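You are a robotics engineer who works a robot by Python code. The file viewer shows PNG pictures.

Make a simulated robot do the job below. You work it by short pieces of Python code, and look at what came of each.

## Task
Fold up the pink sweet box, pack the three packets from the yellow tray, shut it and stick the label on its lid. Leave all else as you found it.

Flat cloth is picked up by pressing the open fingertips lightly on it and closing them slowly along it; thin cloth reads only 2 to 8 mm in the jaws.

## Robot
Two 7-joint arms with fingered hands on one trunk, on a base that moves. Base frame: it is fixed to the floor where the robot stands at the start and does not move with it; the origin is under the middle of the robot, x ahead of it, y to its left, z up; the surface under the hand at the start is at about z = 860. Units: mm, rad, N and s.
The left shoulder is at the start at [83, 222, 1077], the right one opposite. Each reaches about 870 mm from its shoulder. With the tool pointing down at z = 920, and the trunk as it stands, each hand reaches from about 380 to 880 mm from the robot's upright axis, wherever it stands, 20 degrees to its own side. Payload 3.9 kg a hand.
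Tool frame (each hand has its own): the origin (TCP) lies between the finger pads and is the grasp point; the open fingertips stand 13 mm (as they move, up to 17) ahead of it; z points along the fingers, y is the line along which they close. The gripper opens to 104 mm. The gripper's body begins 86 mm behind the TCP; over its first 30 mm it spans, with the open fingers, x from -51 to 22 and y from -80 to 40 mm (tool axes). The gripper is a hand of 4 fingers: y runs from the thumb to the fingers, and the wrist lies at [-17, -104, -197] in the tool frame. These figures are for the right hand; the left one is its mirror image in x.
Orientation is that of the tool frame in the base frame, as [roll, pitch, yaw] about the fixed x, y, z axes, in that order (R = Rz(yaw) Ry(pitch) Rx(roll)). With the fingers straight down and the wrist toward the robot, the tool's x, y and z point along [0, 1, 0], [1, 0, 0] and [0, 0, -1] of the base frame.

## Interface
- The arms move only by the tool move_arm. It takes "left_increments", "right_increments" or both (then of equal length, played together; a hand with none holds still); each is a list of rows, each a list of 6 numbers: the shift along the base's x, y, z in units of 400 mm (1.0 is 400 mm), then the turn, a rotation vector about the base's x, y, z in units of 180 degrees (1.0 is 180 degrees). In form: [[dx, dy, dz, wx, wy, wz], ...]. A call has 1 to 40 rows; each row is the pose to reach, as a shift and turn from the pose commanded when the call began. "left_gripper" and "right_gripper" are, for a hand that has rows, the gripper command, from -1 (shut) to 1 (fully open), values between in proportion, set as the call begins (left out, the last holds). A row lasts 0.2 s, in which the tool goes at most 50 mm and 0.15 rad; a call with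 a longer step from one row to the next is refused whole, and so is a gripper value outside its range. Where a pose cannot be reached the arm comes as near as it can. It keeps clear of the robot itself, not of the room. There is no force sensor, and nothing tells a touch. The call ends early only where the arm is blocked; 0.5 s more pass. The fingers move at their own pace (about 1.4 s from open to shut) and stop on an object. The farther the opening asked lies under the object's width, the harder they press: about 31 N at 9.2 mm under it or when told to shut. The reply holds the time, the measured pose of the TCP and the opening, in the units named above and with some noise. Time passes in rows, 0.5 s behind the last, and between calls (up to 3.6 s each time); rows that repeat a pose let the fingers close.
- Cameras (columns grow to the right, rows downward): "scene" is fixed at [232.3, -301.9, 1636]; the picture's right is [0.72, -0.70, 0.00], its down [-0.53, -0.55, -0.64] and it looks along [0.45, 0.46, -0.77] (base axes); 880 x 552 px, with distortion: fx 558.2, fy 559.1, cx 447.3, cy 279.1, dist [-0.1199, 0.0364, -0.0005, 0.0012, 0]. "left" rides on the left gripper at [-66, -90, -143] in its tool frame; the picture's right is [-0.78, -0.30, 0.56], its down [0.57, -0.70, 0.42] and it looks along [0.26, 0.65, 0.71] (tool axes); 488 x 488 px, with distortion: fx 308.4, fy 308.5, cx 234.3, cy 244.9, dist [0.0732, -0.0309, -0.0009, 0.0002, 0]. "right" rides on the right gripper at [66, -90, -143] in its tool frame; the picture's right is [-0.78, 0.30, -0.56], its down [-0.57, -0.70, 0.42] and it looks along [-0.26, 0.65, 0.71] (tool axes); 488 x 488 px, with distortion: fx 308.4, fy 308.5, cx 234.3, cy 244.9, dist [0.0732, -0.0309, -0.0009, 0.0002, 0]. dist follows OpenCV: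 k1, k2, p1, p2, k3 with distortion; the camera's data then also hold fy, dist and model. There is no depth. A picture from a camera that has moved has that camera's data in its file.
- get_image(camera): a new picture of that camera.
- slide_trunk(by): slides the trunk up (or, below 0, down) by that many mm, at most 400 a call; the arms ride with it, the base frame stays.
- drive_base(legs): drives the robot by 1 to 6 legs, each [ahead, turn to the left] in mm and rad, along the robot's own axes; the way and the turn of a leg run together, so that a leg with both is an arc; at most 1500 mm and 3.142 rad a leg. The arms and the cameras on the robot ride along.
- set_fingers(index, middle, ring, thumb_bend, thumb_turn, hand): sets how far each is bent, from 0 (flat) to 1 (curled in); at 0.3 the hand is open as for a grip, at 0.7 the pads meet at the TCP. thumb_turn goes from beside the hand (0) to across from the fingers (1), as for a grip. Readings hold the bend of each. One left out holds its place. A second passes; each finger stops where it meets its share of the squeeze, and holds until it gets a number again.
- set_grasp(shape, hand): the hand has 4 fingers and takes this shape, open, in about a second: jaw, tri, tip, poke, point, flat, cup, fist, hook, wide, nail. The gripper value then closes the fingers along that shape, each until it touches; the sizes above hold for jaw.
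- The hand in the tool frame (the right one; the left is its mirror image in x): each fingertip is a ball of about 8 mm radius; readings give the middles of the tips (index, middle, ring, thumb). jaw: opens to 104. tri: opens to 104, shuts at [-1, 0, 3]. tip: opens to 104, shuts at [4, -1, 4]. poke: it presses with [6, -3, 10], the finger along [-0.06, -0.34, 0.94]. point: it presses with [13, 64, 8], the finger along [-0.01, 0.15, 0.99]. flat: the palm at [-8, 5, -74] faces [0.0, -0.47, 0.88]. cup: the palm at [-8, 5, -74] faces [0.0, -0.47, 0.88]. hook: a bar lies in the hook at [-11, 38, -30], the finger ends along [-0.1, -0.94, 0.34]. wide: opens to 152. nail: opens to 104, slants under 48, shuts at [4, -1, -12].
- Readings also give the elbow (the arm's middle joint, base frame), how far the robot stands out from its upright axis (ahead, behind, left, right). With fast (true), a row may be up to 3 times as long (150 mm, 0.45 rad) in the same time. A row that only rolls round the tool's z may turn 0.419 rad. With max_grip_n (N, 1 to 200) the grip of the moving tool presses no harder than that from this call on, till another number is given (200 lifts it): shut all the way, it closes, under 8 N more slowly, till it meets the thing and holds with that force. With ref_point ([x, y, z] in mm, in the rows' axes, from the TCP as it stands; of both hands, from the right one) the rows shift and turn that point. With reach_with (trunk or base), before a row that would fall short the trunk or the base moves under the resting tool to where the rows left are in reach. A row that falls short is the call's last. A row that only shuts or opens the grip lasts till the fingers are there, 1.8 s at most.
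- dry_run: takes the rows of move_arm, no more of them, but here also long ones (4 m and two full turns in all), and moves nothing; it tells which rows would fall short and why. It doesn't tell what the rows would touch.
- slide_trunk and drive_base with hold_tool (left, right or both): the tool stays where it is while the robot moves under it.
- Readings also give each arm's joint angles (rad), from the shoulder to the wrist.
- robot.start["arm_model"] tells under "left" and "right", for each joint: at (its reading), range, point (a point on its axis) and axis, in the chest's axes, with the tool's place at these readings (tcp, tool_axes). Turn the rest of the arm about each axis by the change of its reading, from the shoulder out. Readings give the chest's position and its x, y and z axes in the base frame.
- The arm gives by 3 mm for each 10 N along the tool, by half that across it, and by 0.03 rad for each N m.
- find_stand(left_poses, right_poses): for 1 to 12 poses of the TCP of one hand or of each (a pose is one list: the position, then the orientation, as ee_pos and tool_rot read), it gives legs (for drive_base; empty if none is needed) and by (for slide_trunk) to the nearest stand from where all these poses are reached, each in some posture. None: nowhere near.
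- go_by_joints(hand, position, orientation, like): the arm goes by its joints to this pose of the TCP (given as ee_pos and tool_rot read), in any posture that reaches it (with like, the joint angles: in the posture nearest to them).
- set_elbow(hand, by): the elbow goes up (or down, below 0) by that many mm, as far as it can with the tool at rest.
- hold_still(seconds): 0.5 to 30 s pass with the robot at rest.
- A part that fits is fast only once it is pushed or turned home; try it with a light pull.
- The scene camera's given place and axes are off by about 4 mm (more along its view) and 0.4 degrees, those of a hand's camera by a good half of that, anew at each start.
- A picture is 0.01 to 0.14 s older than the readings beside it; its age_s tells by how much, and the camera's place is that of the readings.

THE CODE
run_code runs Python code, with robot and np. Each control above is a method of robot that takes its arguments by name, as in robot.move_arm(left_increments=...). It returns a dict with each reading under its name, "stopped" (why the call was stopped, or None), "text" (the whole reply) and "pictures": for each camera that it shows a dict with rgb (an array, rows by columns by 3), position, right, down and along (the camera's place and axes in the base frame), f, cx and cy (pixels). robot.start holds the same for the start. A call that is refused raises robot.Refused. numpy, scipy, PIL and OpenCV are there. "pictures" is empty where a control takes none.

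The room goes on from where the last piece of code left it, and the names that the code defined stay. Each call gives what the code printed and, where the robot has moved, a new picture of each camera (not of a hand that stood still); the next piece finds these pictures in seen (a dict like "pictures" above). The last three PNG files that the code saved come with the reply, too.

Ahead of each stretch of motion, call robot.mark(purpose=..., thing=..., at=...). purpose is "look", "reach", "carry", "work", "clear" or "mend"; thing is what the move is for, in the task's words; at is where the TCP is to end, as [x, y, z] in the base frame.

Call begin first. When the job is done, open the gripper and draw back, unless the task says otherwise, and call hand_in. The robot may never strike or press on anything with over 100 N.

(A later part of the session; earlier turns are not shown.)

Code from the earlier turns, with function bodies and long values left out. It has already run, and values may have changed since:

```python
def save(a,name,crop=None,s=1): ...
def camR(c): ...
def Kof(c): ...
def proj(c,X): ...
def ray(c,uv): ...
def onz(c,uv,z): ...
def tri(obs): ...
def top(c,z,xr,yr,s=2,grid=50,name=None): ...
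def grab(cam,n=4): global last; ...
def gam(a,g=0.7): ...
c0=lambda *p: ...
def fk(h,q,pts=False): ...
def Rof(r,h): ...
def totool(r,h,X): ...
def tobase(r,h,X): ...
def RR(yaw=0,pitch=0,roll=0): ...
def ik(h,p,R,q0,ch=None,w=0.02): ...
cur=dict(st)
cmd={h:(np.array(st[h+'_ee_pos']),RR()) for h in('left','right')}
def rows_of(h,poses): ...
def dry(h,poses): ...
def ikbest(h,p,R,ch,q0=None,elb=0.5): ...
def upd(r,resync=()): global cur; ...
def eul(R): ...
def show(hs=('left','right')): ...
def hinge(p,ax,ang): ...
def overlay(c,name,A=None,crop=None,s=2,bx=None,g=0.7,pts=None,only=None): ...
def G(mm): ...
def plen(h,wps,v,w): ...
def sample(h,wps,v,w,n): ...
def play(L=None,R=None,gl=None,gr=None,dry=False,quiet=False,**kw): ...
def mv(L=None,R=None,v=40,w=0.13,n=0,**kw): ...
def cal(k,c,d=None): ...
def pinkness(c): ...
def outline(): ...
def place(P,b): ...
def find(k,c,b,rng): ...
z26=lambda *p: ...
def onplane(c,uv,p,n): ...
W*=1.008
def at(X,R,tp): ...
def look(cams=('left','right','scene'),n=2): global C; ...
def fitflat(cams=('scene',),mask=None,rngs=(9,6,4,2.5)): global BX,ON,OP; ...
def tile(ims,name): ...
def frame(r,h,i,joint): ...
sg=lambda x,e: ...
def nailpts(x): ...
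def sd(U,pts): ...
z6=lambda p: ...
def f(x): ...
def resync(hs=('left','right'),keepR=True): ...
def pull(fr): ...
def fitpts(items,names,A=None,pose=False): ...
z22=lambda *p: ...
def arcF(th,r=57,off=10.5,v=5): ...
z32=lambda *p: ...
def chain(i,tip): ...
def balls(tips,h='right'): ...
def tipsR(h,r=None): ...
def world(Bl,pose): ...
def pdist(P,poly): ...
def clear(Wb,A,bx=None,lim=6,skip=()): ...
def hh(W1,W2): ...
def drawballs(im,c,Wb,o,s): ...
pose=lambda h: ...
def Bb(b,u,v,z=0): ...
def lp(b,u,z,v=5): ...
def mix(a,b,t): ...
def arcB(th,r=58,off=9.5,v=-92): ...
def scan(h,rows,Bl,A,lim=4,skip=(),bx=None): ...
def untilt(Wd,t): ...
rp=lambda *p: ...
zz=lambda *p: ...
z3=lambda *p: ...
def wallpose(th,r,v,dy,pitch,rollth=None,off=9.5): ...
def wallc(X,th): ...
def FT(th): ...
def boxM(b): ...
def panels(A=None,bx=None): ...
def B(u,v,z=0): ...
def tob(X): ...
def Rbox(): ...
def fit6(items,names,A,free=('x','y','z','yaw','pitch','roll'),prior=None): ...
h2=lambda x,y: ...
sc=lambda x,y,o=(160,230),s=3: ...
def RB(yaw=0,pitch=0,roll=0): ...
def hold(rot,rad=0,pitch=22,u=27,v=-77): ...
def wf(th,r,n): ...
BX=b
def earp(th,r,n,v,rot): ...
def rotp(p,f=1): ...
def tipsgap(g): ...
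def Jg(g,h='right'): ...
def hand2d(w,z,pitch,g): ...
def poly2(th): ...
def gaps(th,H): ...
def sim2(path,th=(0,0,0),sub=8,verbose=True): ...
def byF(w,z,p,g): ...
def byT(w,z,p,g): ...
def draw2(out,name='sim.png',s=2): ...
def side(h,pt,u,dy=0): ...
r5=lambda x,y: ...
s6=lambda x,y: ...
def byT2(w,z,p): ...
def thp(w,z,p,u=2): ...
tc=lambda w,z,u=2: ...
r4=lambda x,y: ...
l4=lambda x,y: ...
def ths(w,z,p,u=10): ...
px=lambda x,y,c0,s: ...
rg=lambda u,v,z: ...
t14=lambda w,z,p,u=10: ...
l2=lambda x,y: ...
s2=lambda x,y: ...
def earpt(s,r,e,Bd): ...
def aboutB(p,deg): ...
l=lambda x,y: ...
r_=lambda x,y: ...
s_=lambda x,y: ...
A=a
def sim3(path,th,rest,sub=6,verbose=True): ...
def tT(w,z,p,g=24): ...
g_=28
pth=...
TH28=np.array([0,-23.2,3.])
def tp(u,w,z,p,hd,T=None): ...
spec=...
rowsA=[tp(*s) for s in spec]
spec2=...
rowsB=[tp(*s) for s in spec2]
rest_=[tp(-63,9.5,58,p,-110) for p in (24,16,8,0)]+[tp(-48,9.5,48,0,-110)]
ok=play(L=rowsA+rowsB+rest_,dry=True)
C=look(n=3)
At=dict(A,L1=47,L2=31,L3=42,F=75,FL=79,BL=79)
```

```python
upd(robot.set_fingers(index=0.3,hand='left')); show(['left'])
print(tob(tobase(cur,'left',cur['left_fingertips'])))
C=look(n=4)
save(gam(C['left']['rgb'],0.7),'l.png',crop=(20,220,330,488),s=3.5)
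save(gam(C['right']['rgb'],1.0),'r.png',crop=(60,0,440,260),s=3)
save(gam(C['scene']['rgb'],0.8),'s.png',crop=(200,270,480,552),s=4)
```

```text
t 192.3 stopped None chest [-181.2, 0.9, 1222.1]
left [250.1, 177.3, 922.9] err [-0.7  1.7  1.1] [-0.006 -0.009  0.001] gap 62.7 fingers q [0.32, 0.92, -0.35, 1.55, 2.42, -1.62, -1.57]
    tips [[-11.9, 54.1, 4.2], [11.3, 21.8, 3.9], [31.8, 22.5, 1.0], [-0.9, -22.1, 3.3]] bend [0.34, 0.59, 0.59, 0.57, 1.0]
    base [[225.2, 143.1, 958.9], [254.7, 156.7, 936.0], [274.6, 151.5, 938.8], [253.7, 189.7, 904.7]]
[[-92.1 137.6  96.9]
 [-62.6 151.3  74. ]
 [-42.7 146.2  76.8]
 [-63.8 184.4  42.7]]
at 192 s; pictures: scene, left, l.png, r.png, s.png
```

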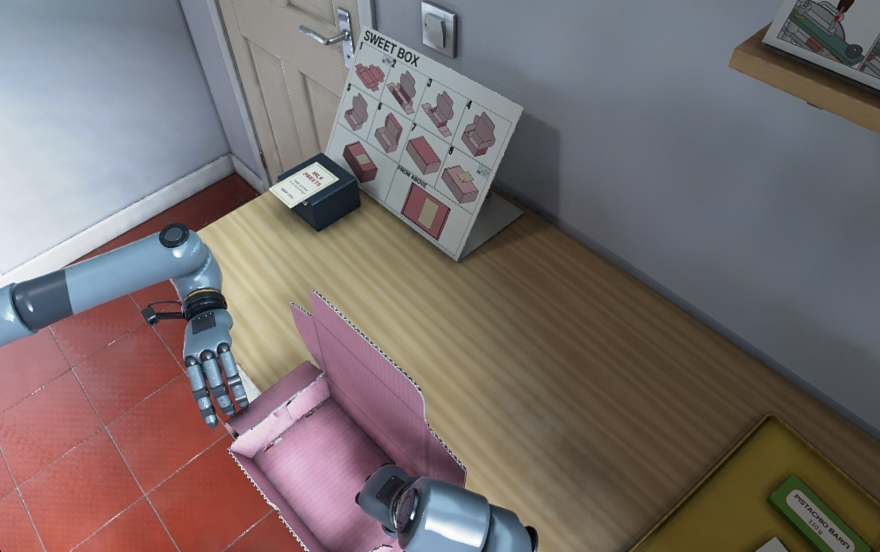

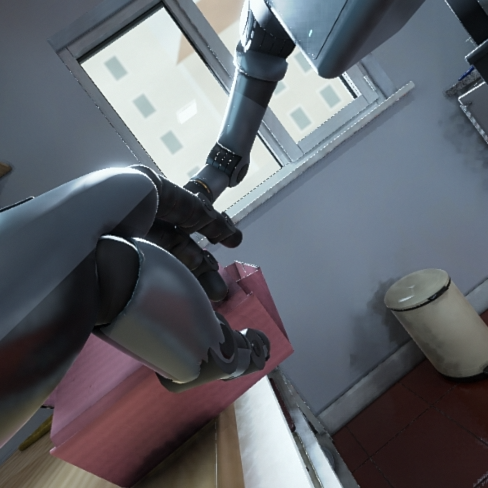

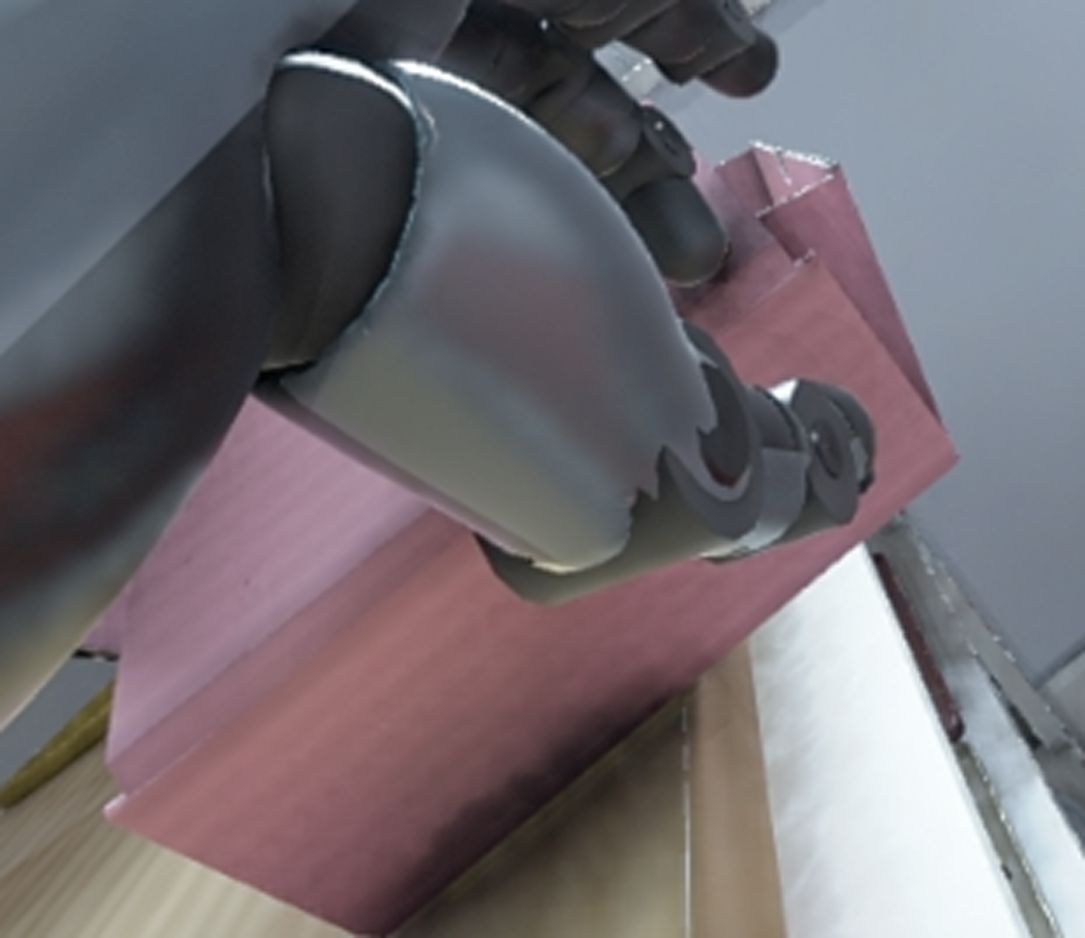

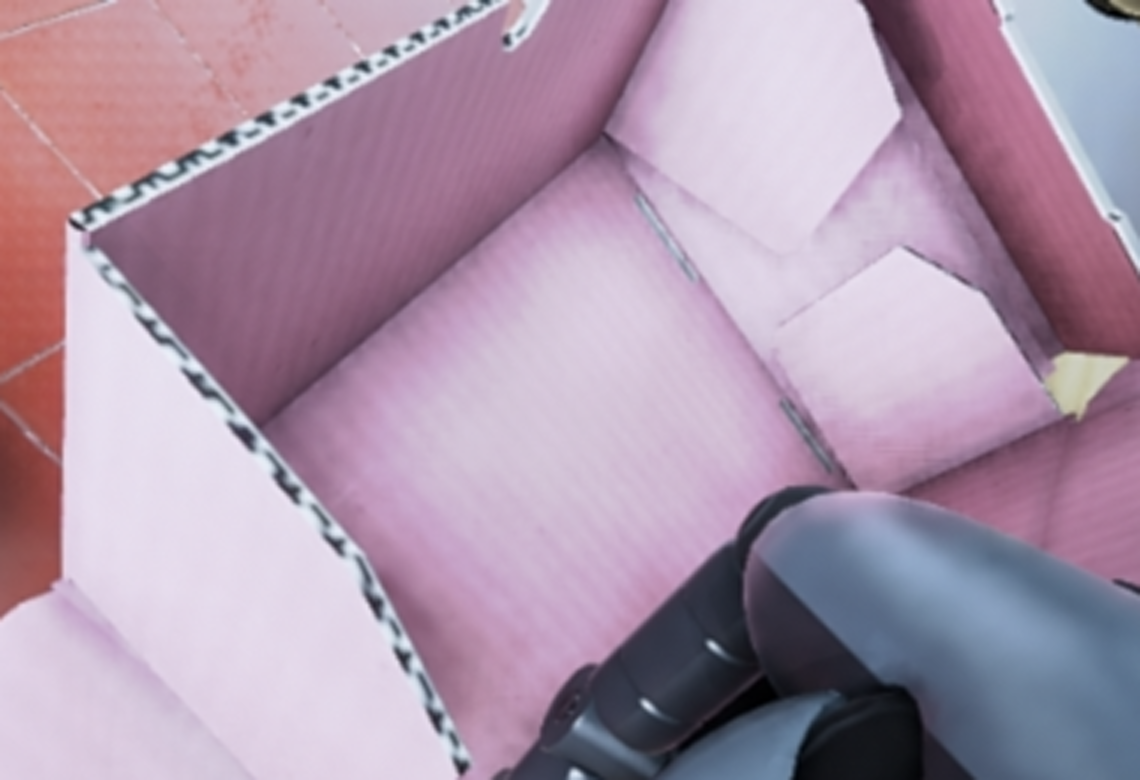

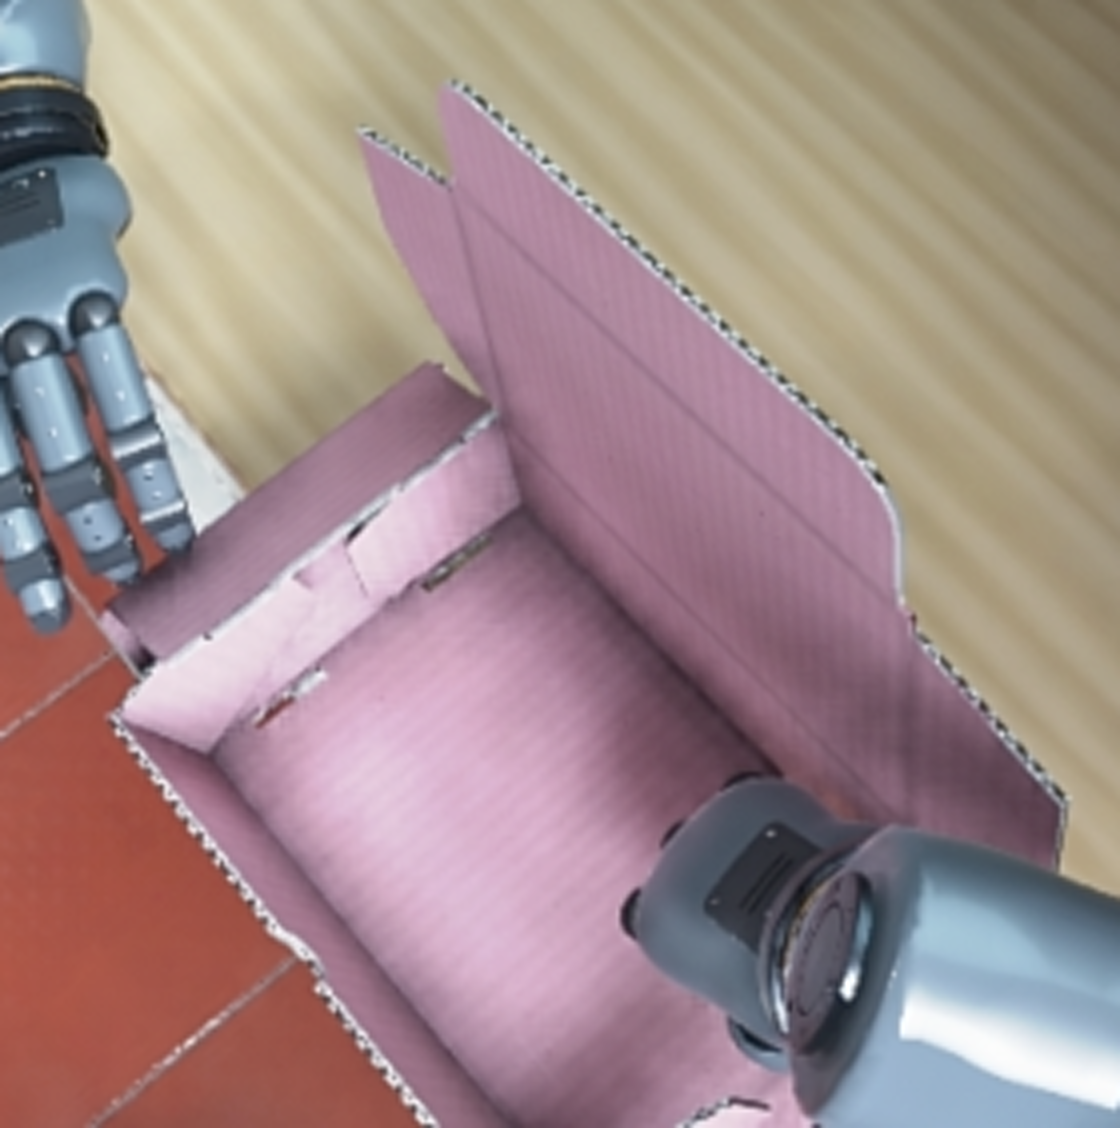

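```python
cl,cr,cs=C['left'],C['right'],C['scene']
l=lambda x,y:px(x,y,(20,220),3.5); r_=lambda x,y:px(x,y,(60,0),3); s_=lambda x,y:px(x,y,(200,270),4)
it=[(cl,'L1',0,l(957,458)),(cl,'L1',1,l(812,256)),(cl,'L1',2,l(108,810)),(cl,'F',2,l(838,165)),(cl,'F',8,l(755,146)),
(cr,'F',8,r_(76,220)),(cr,'F',0,r_(68,582)),(cr,'F',1,r_(606,138)),(cr,'slotcL-1',1,r_(638,197)),(cr,'slotcL-1',0,r_(693,279)),(cr,'slotcL1',0,r_(785,402)),(cr,'slotcL1',1,r_(833,472)),(cr,'FL',3,r_(900,115)),(cr,'BL',3,r_(902,248)),(cr,'BL',4,r_(982,292)),
(cs,'F',2,s_(115,716)),(cs,'F',1,s_(212,752)),(cs,'slotcL-1',1,s_(260,723)),(cs,'slotcL-1',0,s_(323,675)),(cs,'slotcL1',0,s_(425,586)),(cs,'slotcL1',1,s_(490,540)),(cs,'lid',2,s_(450,184)),(cs,'lid',3,s_(910,618)),(cs,'L1',2,s_(443,366)),(cs,'L1',1,s_(103,622))]
a,b=fit6(it,['F','B','L1','FL','BL'],dict(A,L1=60,F=75),free=('x','y','z','yaw'))
overlay(C['scene'],'o3.png',a,bx=b,s=4,crop=(200,270,480,552),only=['F','FL','BL','L1','lid','slotcL1','slotcL-1'])
```

```text
{'F': 73.6, 'B': 88.4, 'L1': 58.9, 'FL': 82.6, 'BL': 86.3} {'x': 314.4, 'y': 4.0, 'z': 863.7, 'yaw': 0.7, 'pitch': 0.0, 'roll': 0.0} res [1.9 1.  0.4 1.4 1.4 0.7 2.7 2.9 2.8 3.1 3.3 2.6 1.1 1.7 0.3 1.5 1.1 1.4
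 1.3 2.3 1.2 1.5 1.7 1.9 2.2]
at 192 s; pictures: o3.png
```

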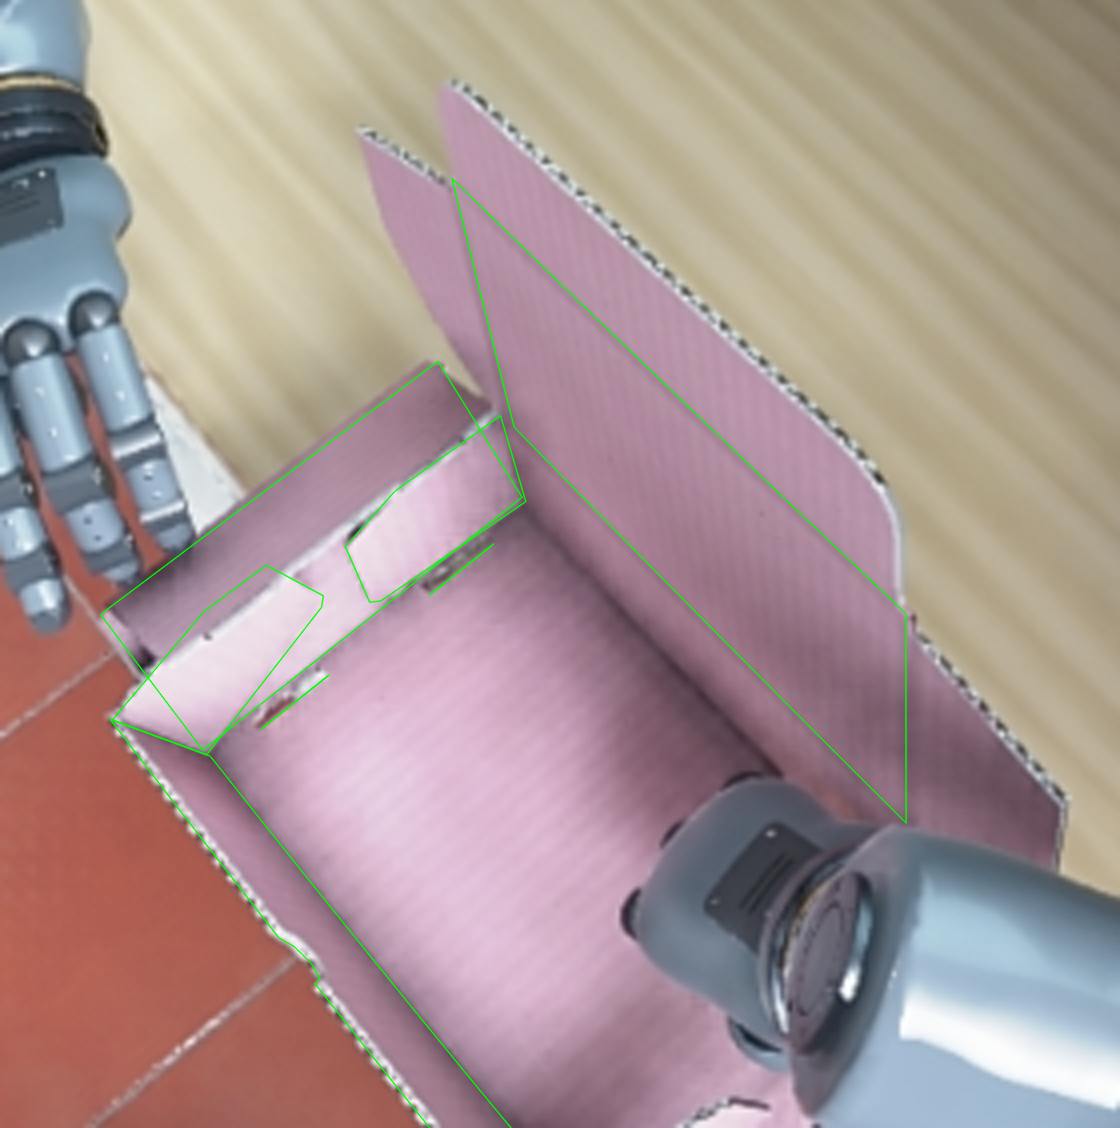

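```python
A=a; BX.update(x=314.5,y=4.5,z=862.5,yaw=0.7)
cmd['left']=pose('left')
TH28=np.array(cur['left_fingertips'][3])
spec2=[(-65,50,43,50,-111),(-66,36,51,52,-111.5),(-66,24,57,49,-111.5),(-66,14,59,43,-111.5),(-66,10.5,60,36,-111.5),(-66,9.7,60,29,-111.5),(-66,9.7,60,22,-111.5)]
rowsB=[tp(*s) for s in spec2]
robot.mark(purpose='work',thing='pink sweet box (raise the left side wall)',at=[float(x) for x in rowsB[-1][0]])
play(L=rowsB)
print(tob(tobase(cur,'left',cur['left_fingertips'])))
C=look(n=4)
At=dict(A,L1=90,L2=44,L3=54,FL=90,BL=90)
overlay(C['left'],'o1.png',At,s=4,crop=(130,170,400,420),only=['F','L1','L2','L3'])
overlay(C['scene'],'o3.png',At,s=6,crop=(190,340,380,520),only=['F','L1','L3'])
overlay(C['right'],'o2.png',At,s=3,crop=(150,0,488,220),g=1,only=['F','FL','BL'])
```

```text
t 194.2 stopped None chest [-180.6, -0.1, 1223.1]
left [241.8, 107.5, 937.4] err [ 0.8 -3.   3.6] [ 0.002 -0.003  0.002] gap 67.8 fingers q [0.45, 1.01, -0.52, 1.96, 2.07, -1.34, -1.23]
    tips [[-12.3, 57.9, 3.5], [11.0, 20.7, 3.4], [31.8, 22.5, 1.0], [-0.9, -22.1, 3.3]] bend [0.3, 0.6, 0.59, 0.56, 1.0]
    base [[210.8, 60.3, 955.6], [244.8, 84.5, 942.0], [264.0, 76.4, 944.9], [247.8, 125.9, 926.1]]
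[[-103.    57.1   93.1]
 [ -68.7   80.8   79.5]
 [ -49.6   72.5   82.4]
 [ -65.2  122.2   63.6]]
at 194 s; pictures: scene, left, o1.png, o3.png, o2.png
```

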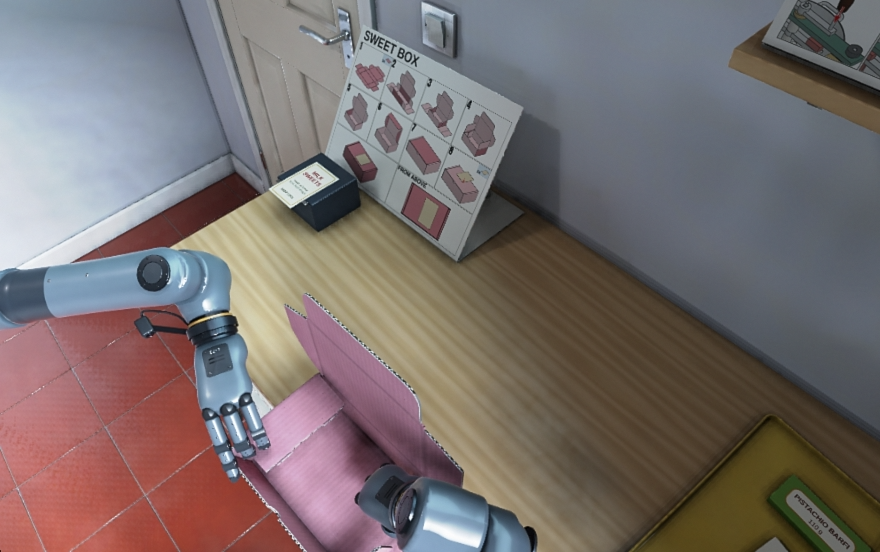

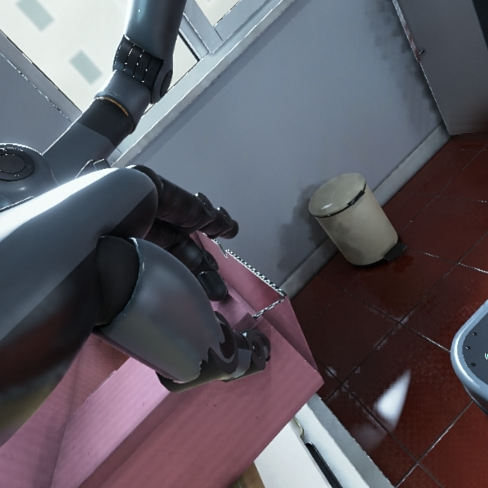

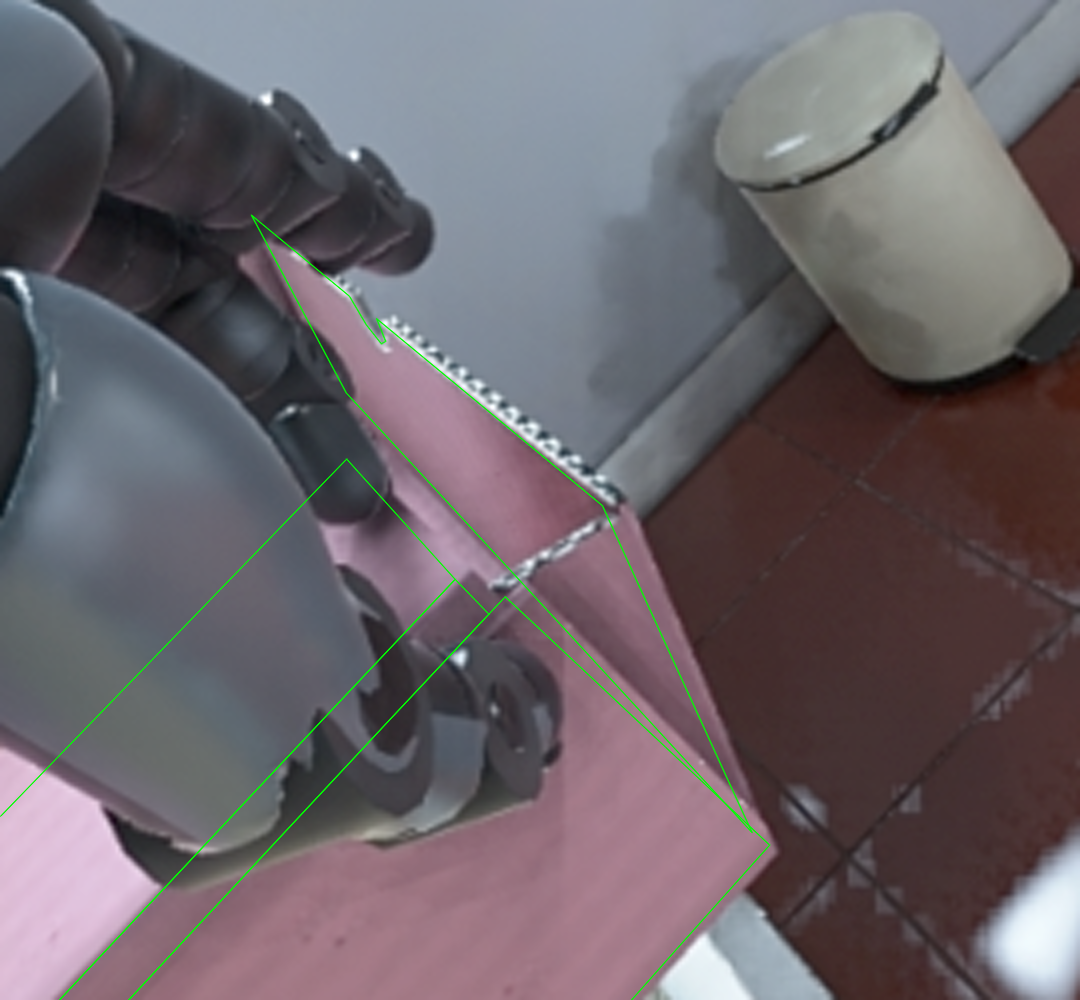

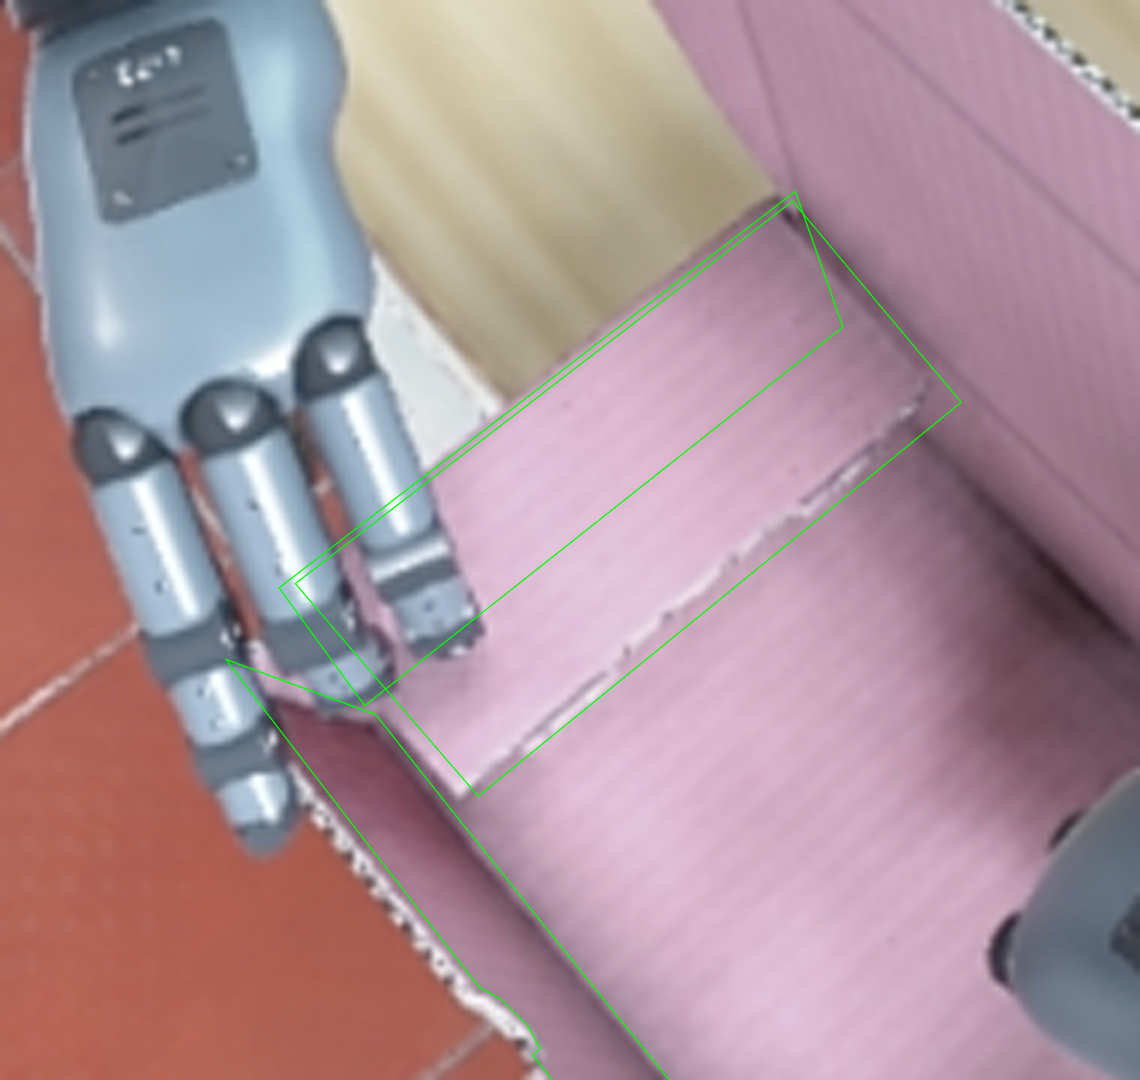

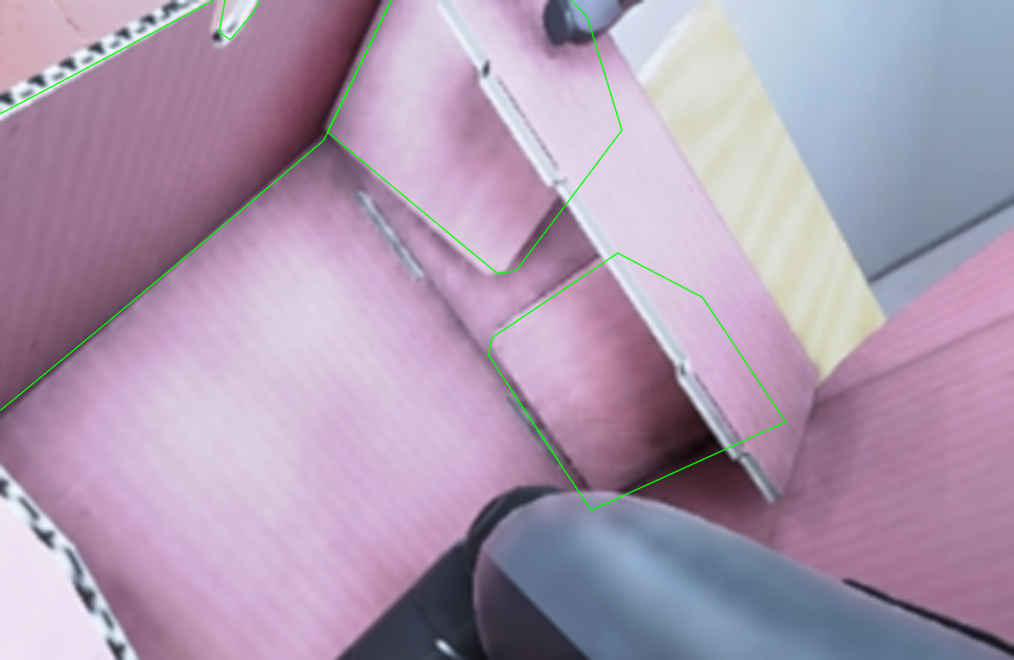

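```python
show(['right'])
cl,cr,cs=C['left'],C['right'],C['scene']
save(gam(C['scene']['rgb'],0.8),'s.png',crop=(200,270,480,552),s=4)
save(gam(C['right']['rgb'],1.0),'r.png',crop=(60,0,440,260),s=3)
```

```text
t 194.2 stopped None chest [-180.6, -0.1, 1223.1]
right [335.8, -104.8, 877.5] err [-4.2  3.9 11.4] [ 0.006 -0.012  0.003] gap 0.1 jaw q [0.73, 0.93, -0.88, 1.55, -1.57, 1.11, 1.96]
    tips [[7.2, 2.6, 3.0], [-10.2, 2.7, 4.0], [-30.1, 2.2, -0.2], [0.4, -10.0, 2.7]] bend [0.71, 0.71, 0.72, 0.69, 1.0]
    base [[328.9, -103.4, 873.2], [346.2, -101.4, 874.6], [365.2, -99.0, 881.5], [336.8, -115.0, 876.1]]
at 194 s; pictures: s.png, r.png
```

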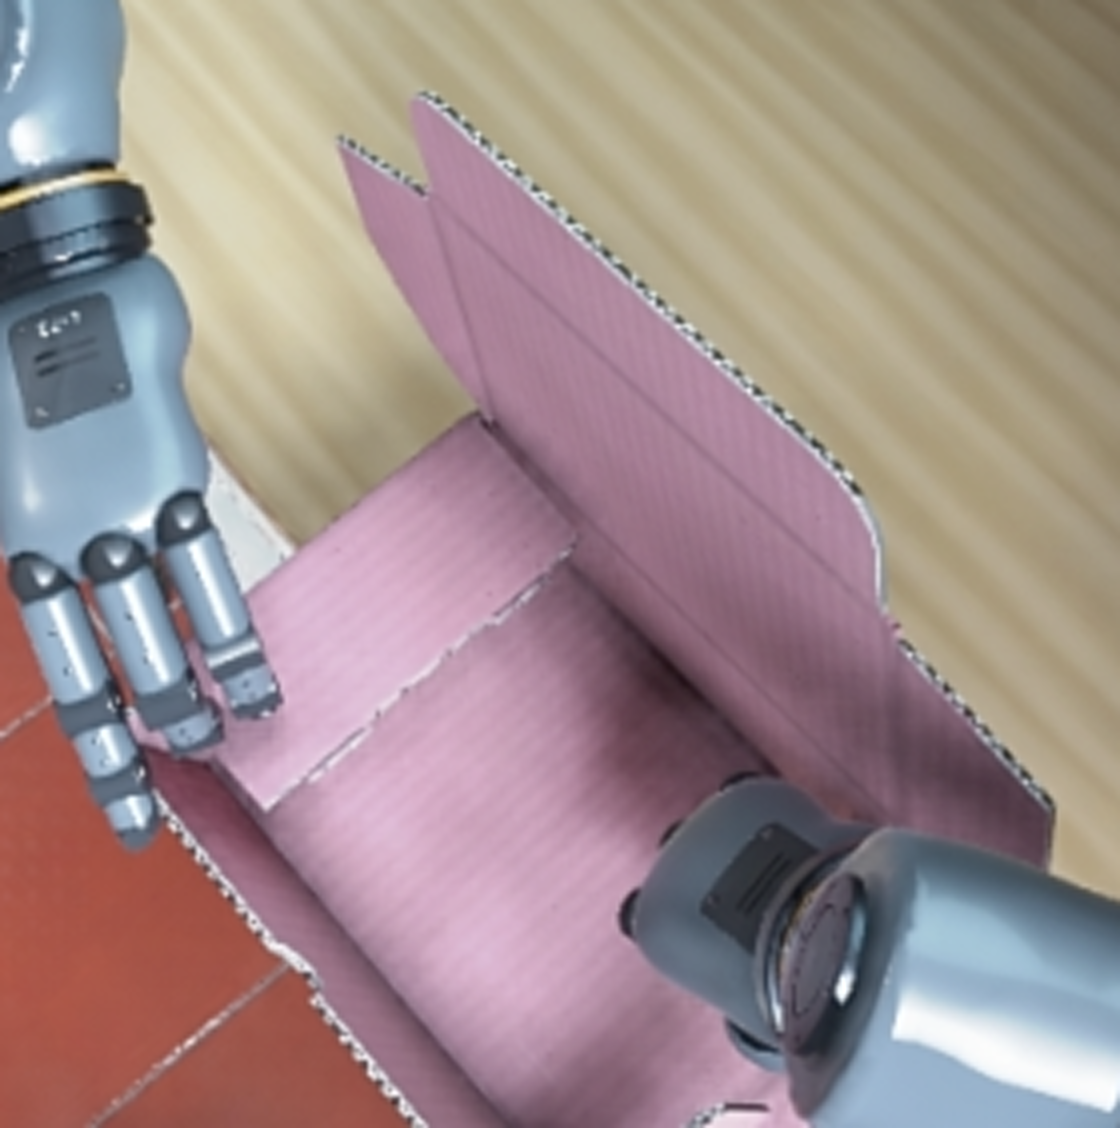

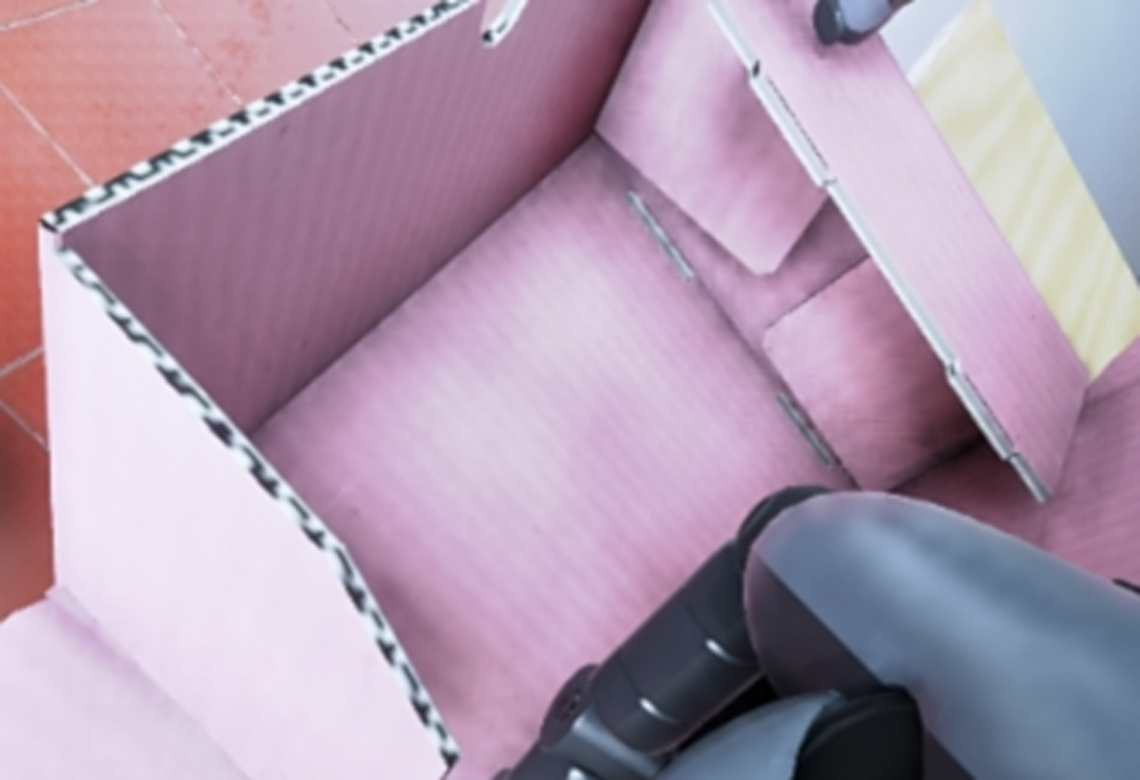

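```python
l=lambda x,y:px(x,y,(130,170),4)
it=[(cl,'L1',0,l(775,850)),(cl,'L1',1,l(515,598)),(cl,'F',2,l(622,500)),(cl,'L2',1,l(472,572)),
(cr,'F',8,r_(47,220)),(cr,'F',0,r_(58,592)),(cr,'F',1,r_(595,134)),(cr,'slotcL-1',1,r_(632,194)),(cr,'slotcL-1',0,r_(689,277)),(cr,'slotcL1',0,r_(781,395)),(cr,'slotcL1',1,r_(831,464)),(cr,'L3',2,r_(1043,498)),(cr,'FL',1,r_(756,272)),
(cs,'lid',2,s_(429,196)),(cs,'lid',3,s_(893,626)),(cs,'L3',1,s_(266,808)),(cs,'L3',2,s_(578,530)),(cs,'F',5,s_(282,962))]
a,b=fit6(it,['F','B','L1','L2','L3','FL'],dict(A,L1=90,L2=40,L3=55,FL=90),free=('x','y','z','yaw','pitch','roll'))
overlay(C['scene'],'o3.png',a,bx=b,s=4,crop=(200,270,480,552),only=['F','L3','lid','B'])
```

```text
{'F': 72.7, 'B': 88.7, 'L1': 88.2, 'L2': 31.9, 'L3': 62.9, 'FL': 101.2} {'x': 314.4, 'y': 6.7, 'z': 863.1, 'yaw': 0.9, 'pitch': -1.6, 'roll': 1.0} res [0.8 3.  2.2 0.2 0.3 7.4 0.3 1.  1.4 0.9 0.7 0.6 1.3 2.4 1.4 2.1 1.5 6.1]
at 194 s; pictures: o3.png
```

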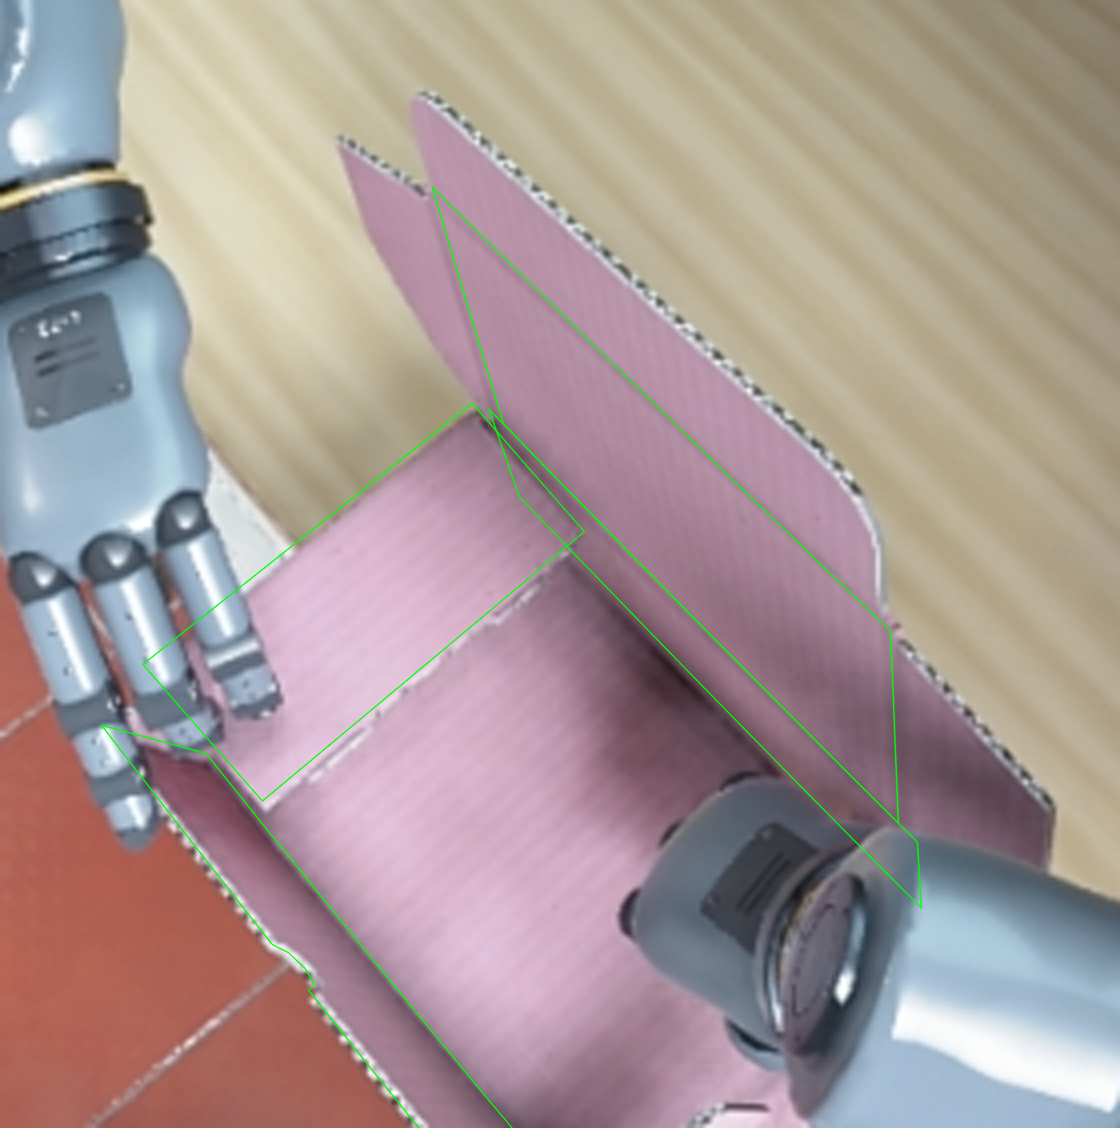

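```python
BX.update(x=314.5,y=5.5,z=862.5,yaw=0.8,pitch=0.,roll=0.)
TL_=np.array(cur['left_fingertips'])
def cc(ui,w,z,p,roll,hd=-111.5,T=None):
    T=TL_ if T is None else T
    R=RB(hd,p,roll);d=Rbox().T@R@(T[0]-T[3])
    return at(B(ui-d[0],W+w,z),R,T[3])
def tipsat(p,T=None): return tob(p[0]+(TL_ if T is None else T)@p[1].T)
r1=[cc(-103,9.5,65,25,4),cc(-104,9.3,69,21,11),cc(-105,8.5,72,16,17),cc(-105.5,8,73.5,10,23),cc(-105.5,8,73.5,4,28),cc(-105.5,8,73.5,-.5,30)]
r2=[cc(-98,8,73.5,-.5,30),cc(-91,8,73.5,-.5,30),cc(-85.5,8,73.5,-.5,30)]
for p in r1+r2: print(tipsat(p).tolist())
play(L=r1+r2,dry=True)
```

```text
[[-103.0, 62.4, 97.8], [-68.0, 84.9, 83.8], [-49.1, 76.8, 88.2], [-63.6, 124.9, 65.0]]
[[-104.0, 61.3, 94.8], [-67.6, 84.3, 86.2], [-49.4, 76.2, 93.0], [-61.1, 124.7, 69.0]]
[[-105.0, 58.7, 89.6], [-68.4, 82.7, 86.7], [-51.0, 74.7, 95.4], [-60.7, 123.9, 72.0]]
[[-105.5, 55.9, 81.7], [-69.8, 81.2, 84.9], [-53.5, 73.3, 95.5], [-61.9, 123.4, 73.5]]
[[-105.5, 53.8, 72.9], [-71.7, 80.3, 81.6], [-56.3, 72.5, 93.6], [-64.5, 123.4, 73.5]]
[[-105.5, 52.4, 67.0], [-73.3, 79.7, 79.0], [-58.3, 71.9, 91.5], [-67.4, 123.4, 73.5]]
[[-98.0, 52.4, 67.0], [-65.8, 79.7, 79.0], [-50.8, 71.9, 91.5], [-59.9, 123.4, 73.5]]
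[[-91.0, 52.4, 67.0], [-58.8, 79.7, 79.0], [-43.8, 71.9, 91.5], [-52.9, 123.4, 73.5]]
[[-85.5, 52.4, 67.0], [-53.3, 79.7, 79.0], [-38.3, 71.9, 91.5], [-47.4, 123.4, 73.5]]
every row is in reach
at 194 s; pictures: scene
```

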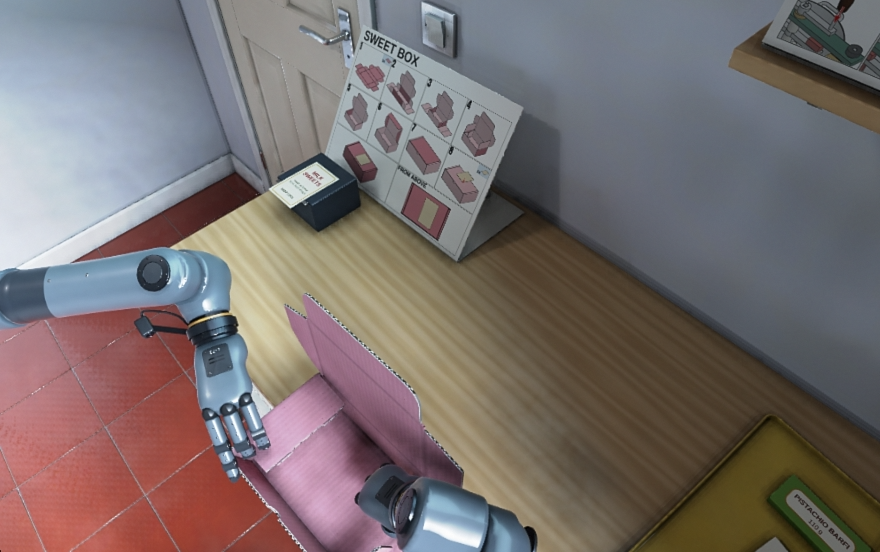

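```python
r1=[cc(-103,9.5,65,25,4,-112),cc(-104,9.3,69,21,10.5,-113),cc(-105,8.5,72,16,16.5,-114),cc(-105.5,8,73.5,10,22,-115),cc(-105.5,8,73.5,4,27,-115),cc(-105,8,73.5,-.5,30,-115)]
robot.mark(purpose='reach',thing='pink sweet box (hook the index outside the front wall)',at=[float(x) for x in r1[-1][0]])
play(L=r1)
print(tob(tobase(cur,'left',cur['left_fingertips'])))
C=look(n=4)
At=dict(A,F=73.6,L1=90,L2=30,L3=65,FL=92,BL=90)
overlay(C['left'],'o1.png',At,s=4,crop=(130,170,400,420),only=['F','L1'])
overlay(C['scene'],'o3.png',At,s=4,crop=(180,270,460,552),only=['F','L3','lid'])
```

```text
t 195.7 stopped None chest [-180.2, -1.1, 1222.8]
left [240.1, 105.6, 943.0] err [-0.3 -2.6  3.9] [0.003 0.    0.004] gap 67.4 fingers q [0.22, 1.23, -0.5, 2.46, 1.46, -0.91, -1.21]
    tips [[-12.3, 57.9, 3.5], [10.8, 20.2, 3.0], [31.8, 22.5, 1.0], [-0.9, -22.1, 3.3]] bend [0.3, 0.61, 0.59, 0.56, 1.0]
    base [[208.7, 56.3, 933.3], [241.9, 82.7, 945.6], [256.7, 73.6, 957.8], [249.8, 125.5, 939.9]]
[[-105.1   52.2   70.8]
 [ -71.5   78.2   83.1]
 [ -56.9   68.9   95.3]
 [ -63.   120.9   77.4]]
at 196 s; pictures: scene, left, o1.png, o3.png
```

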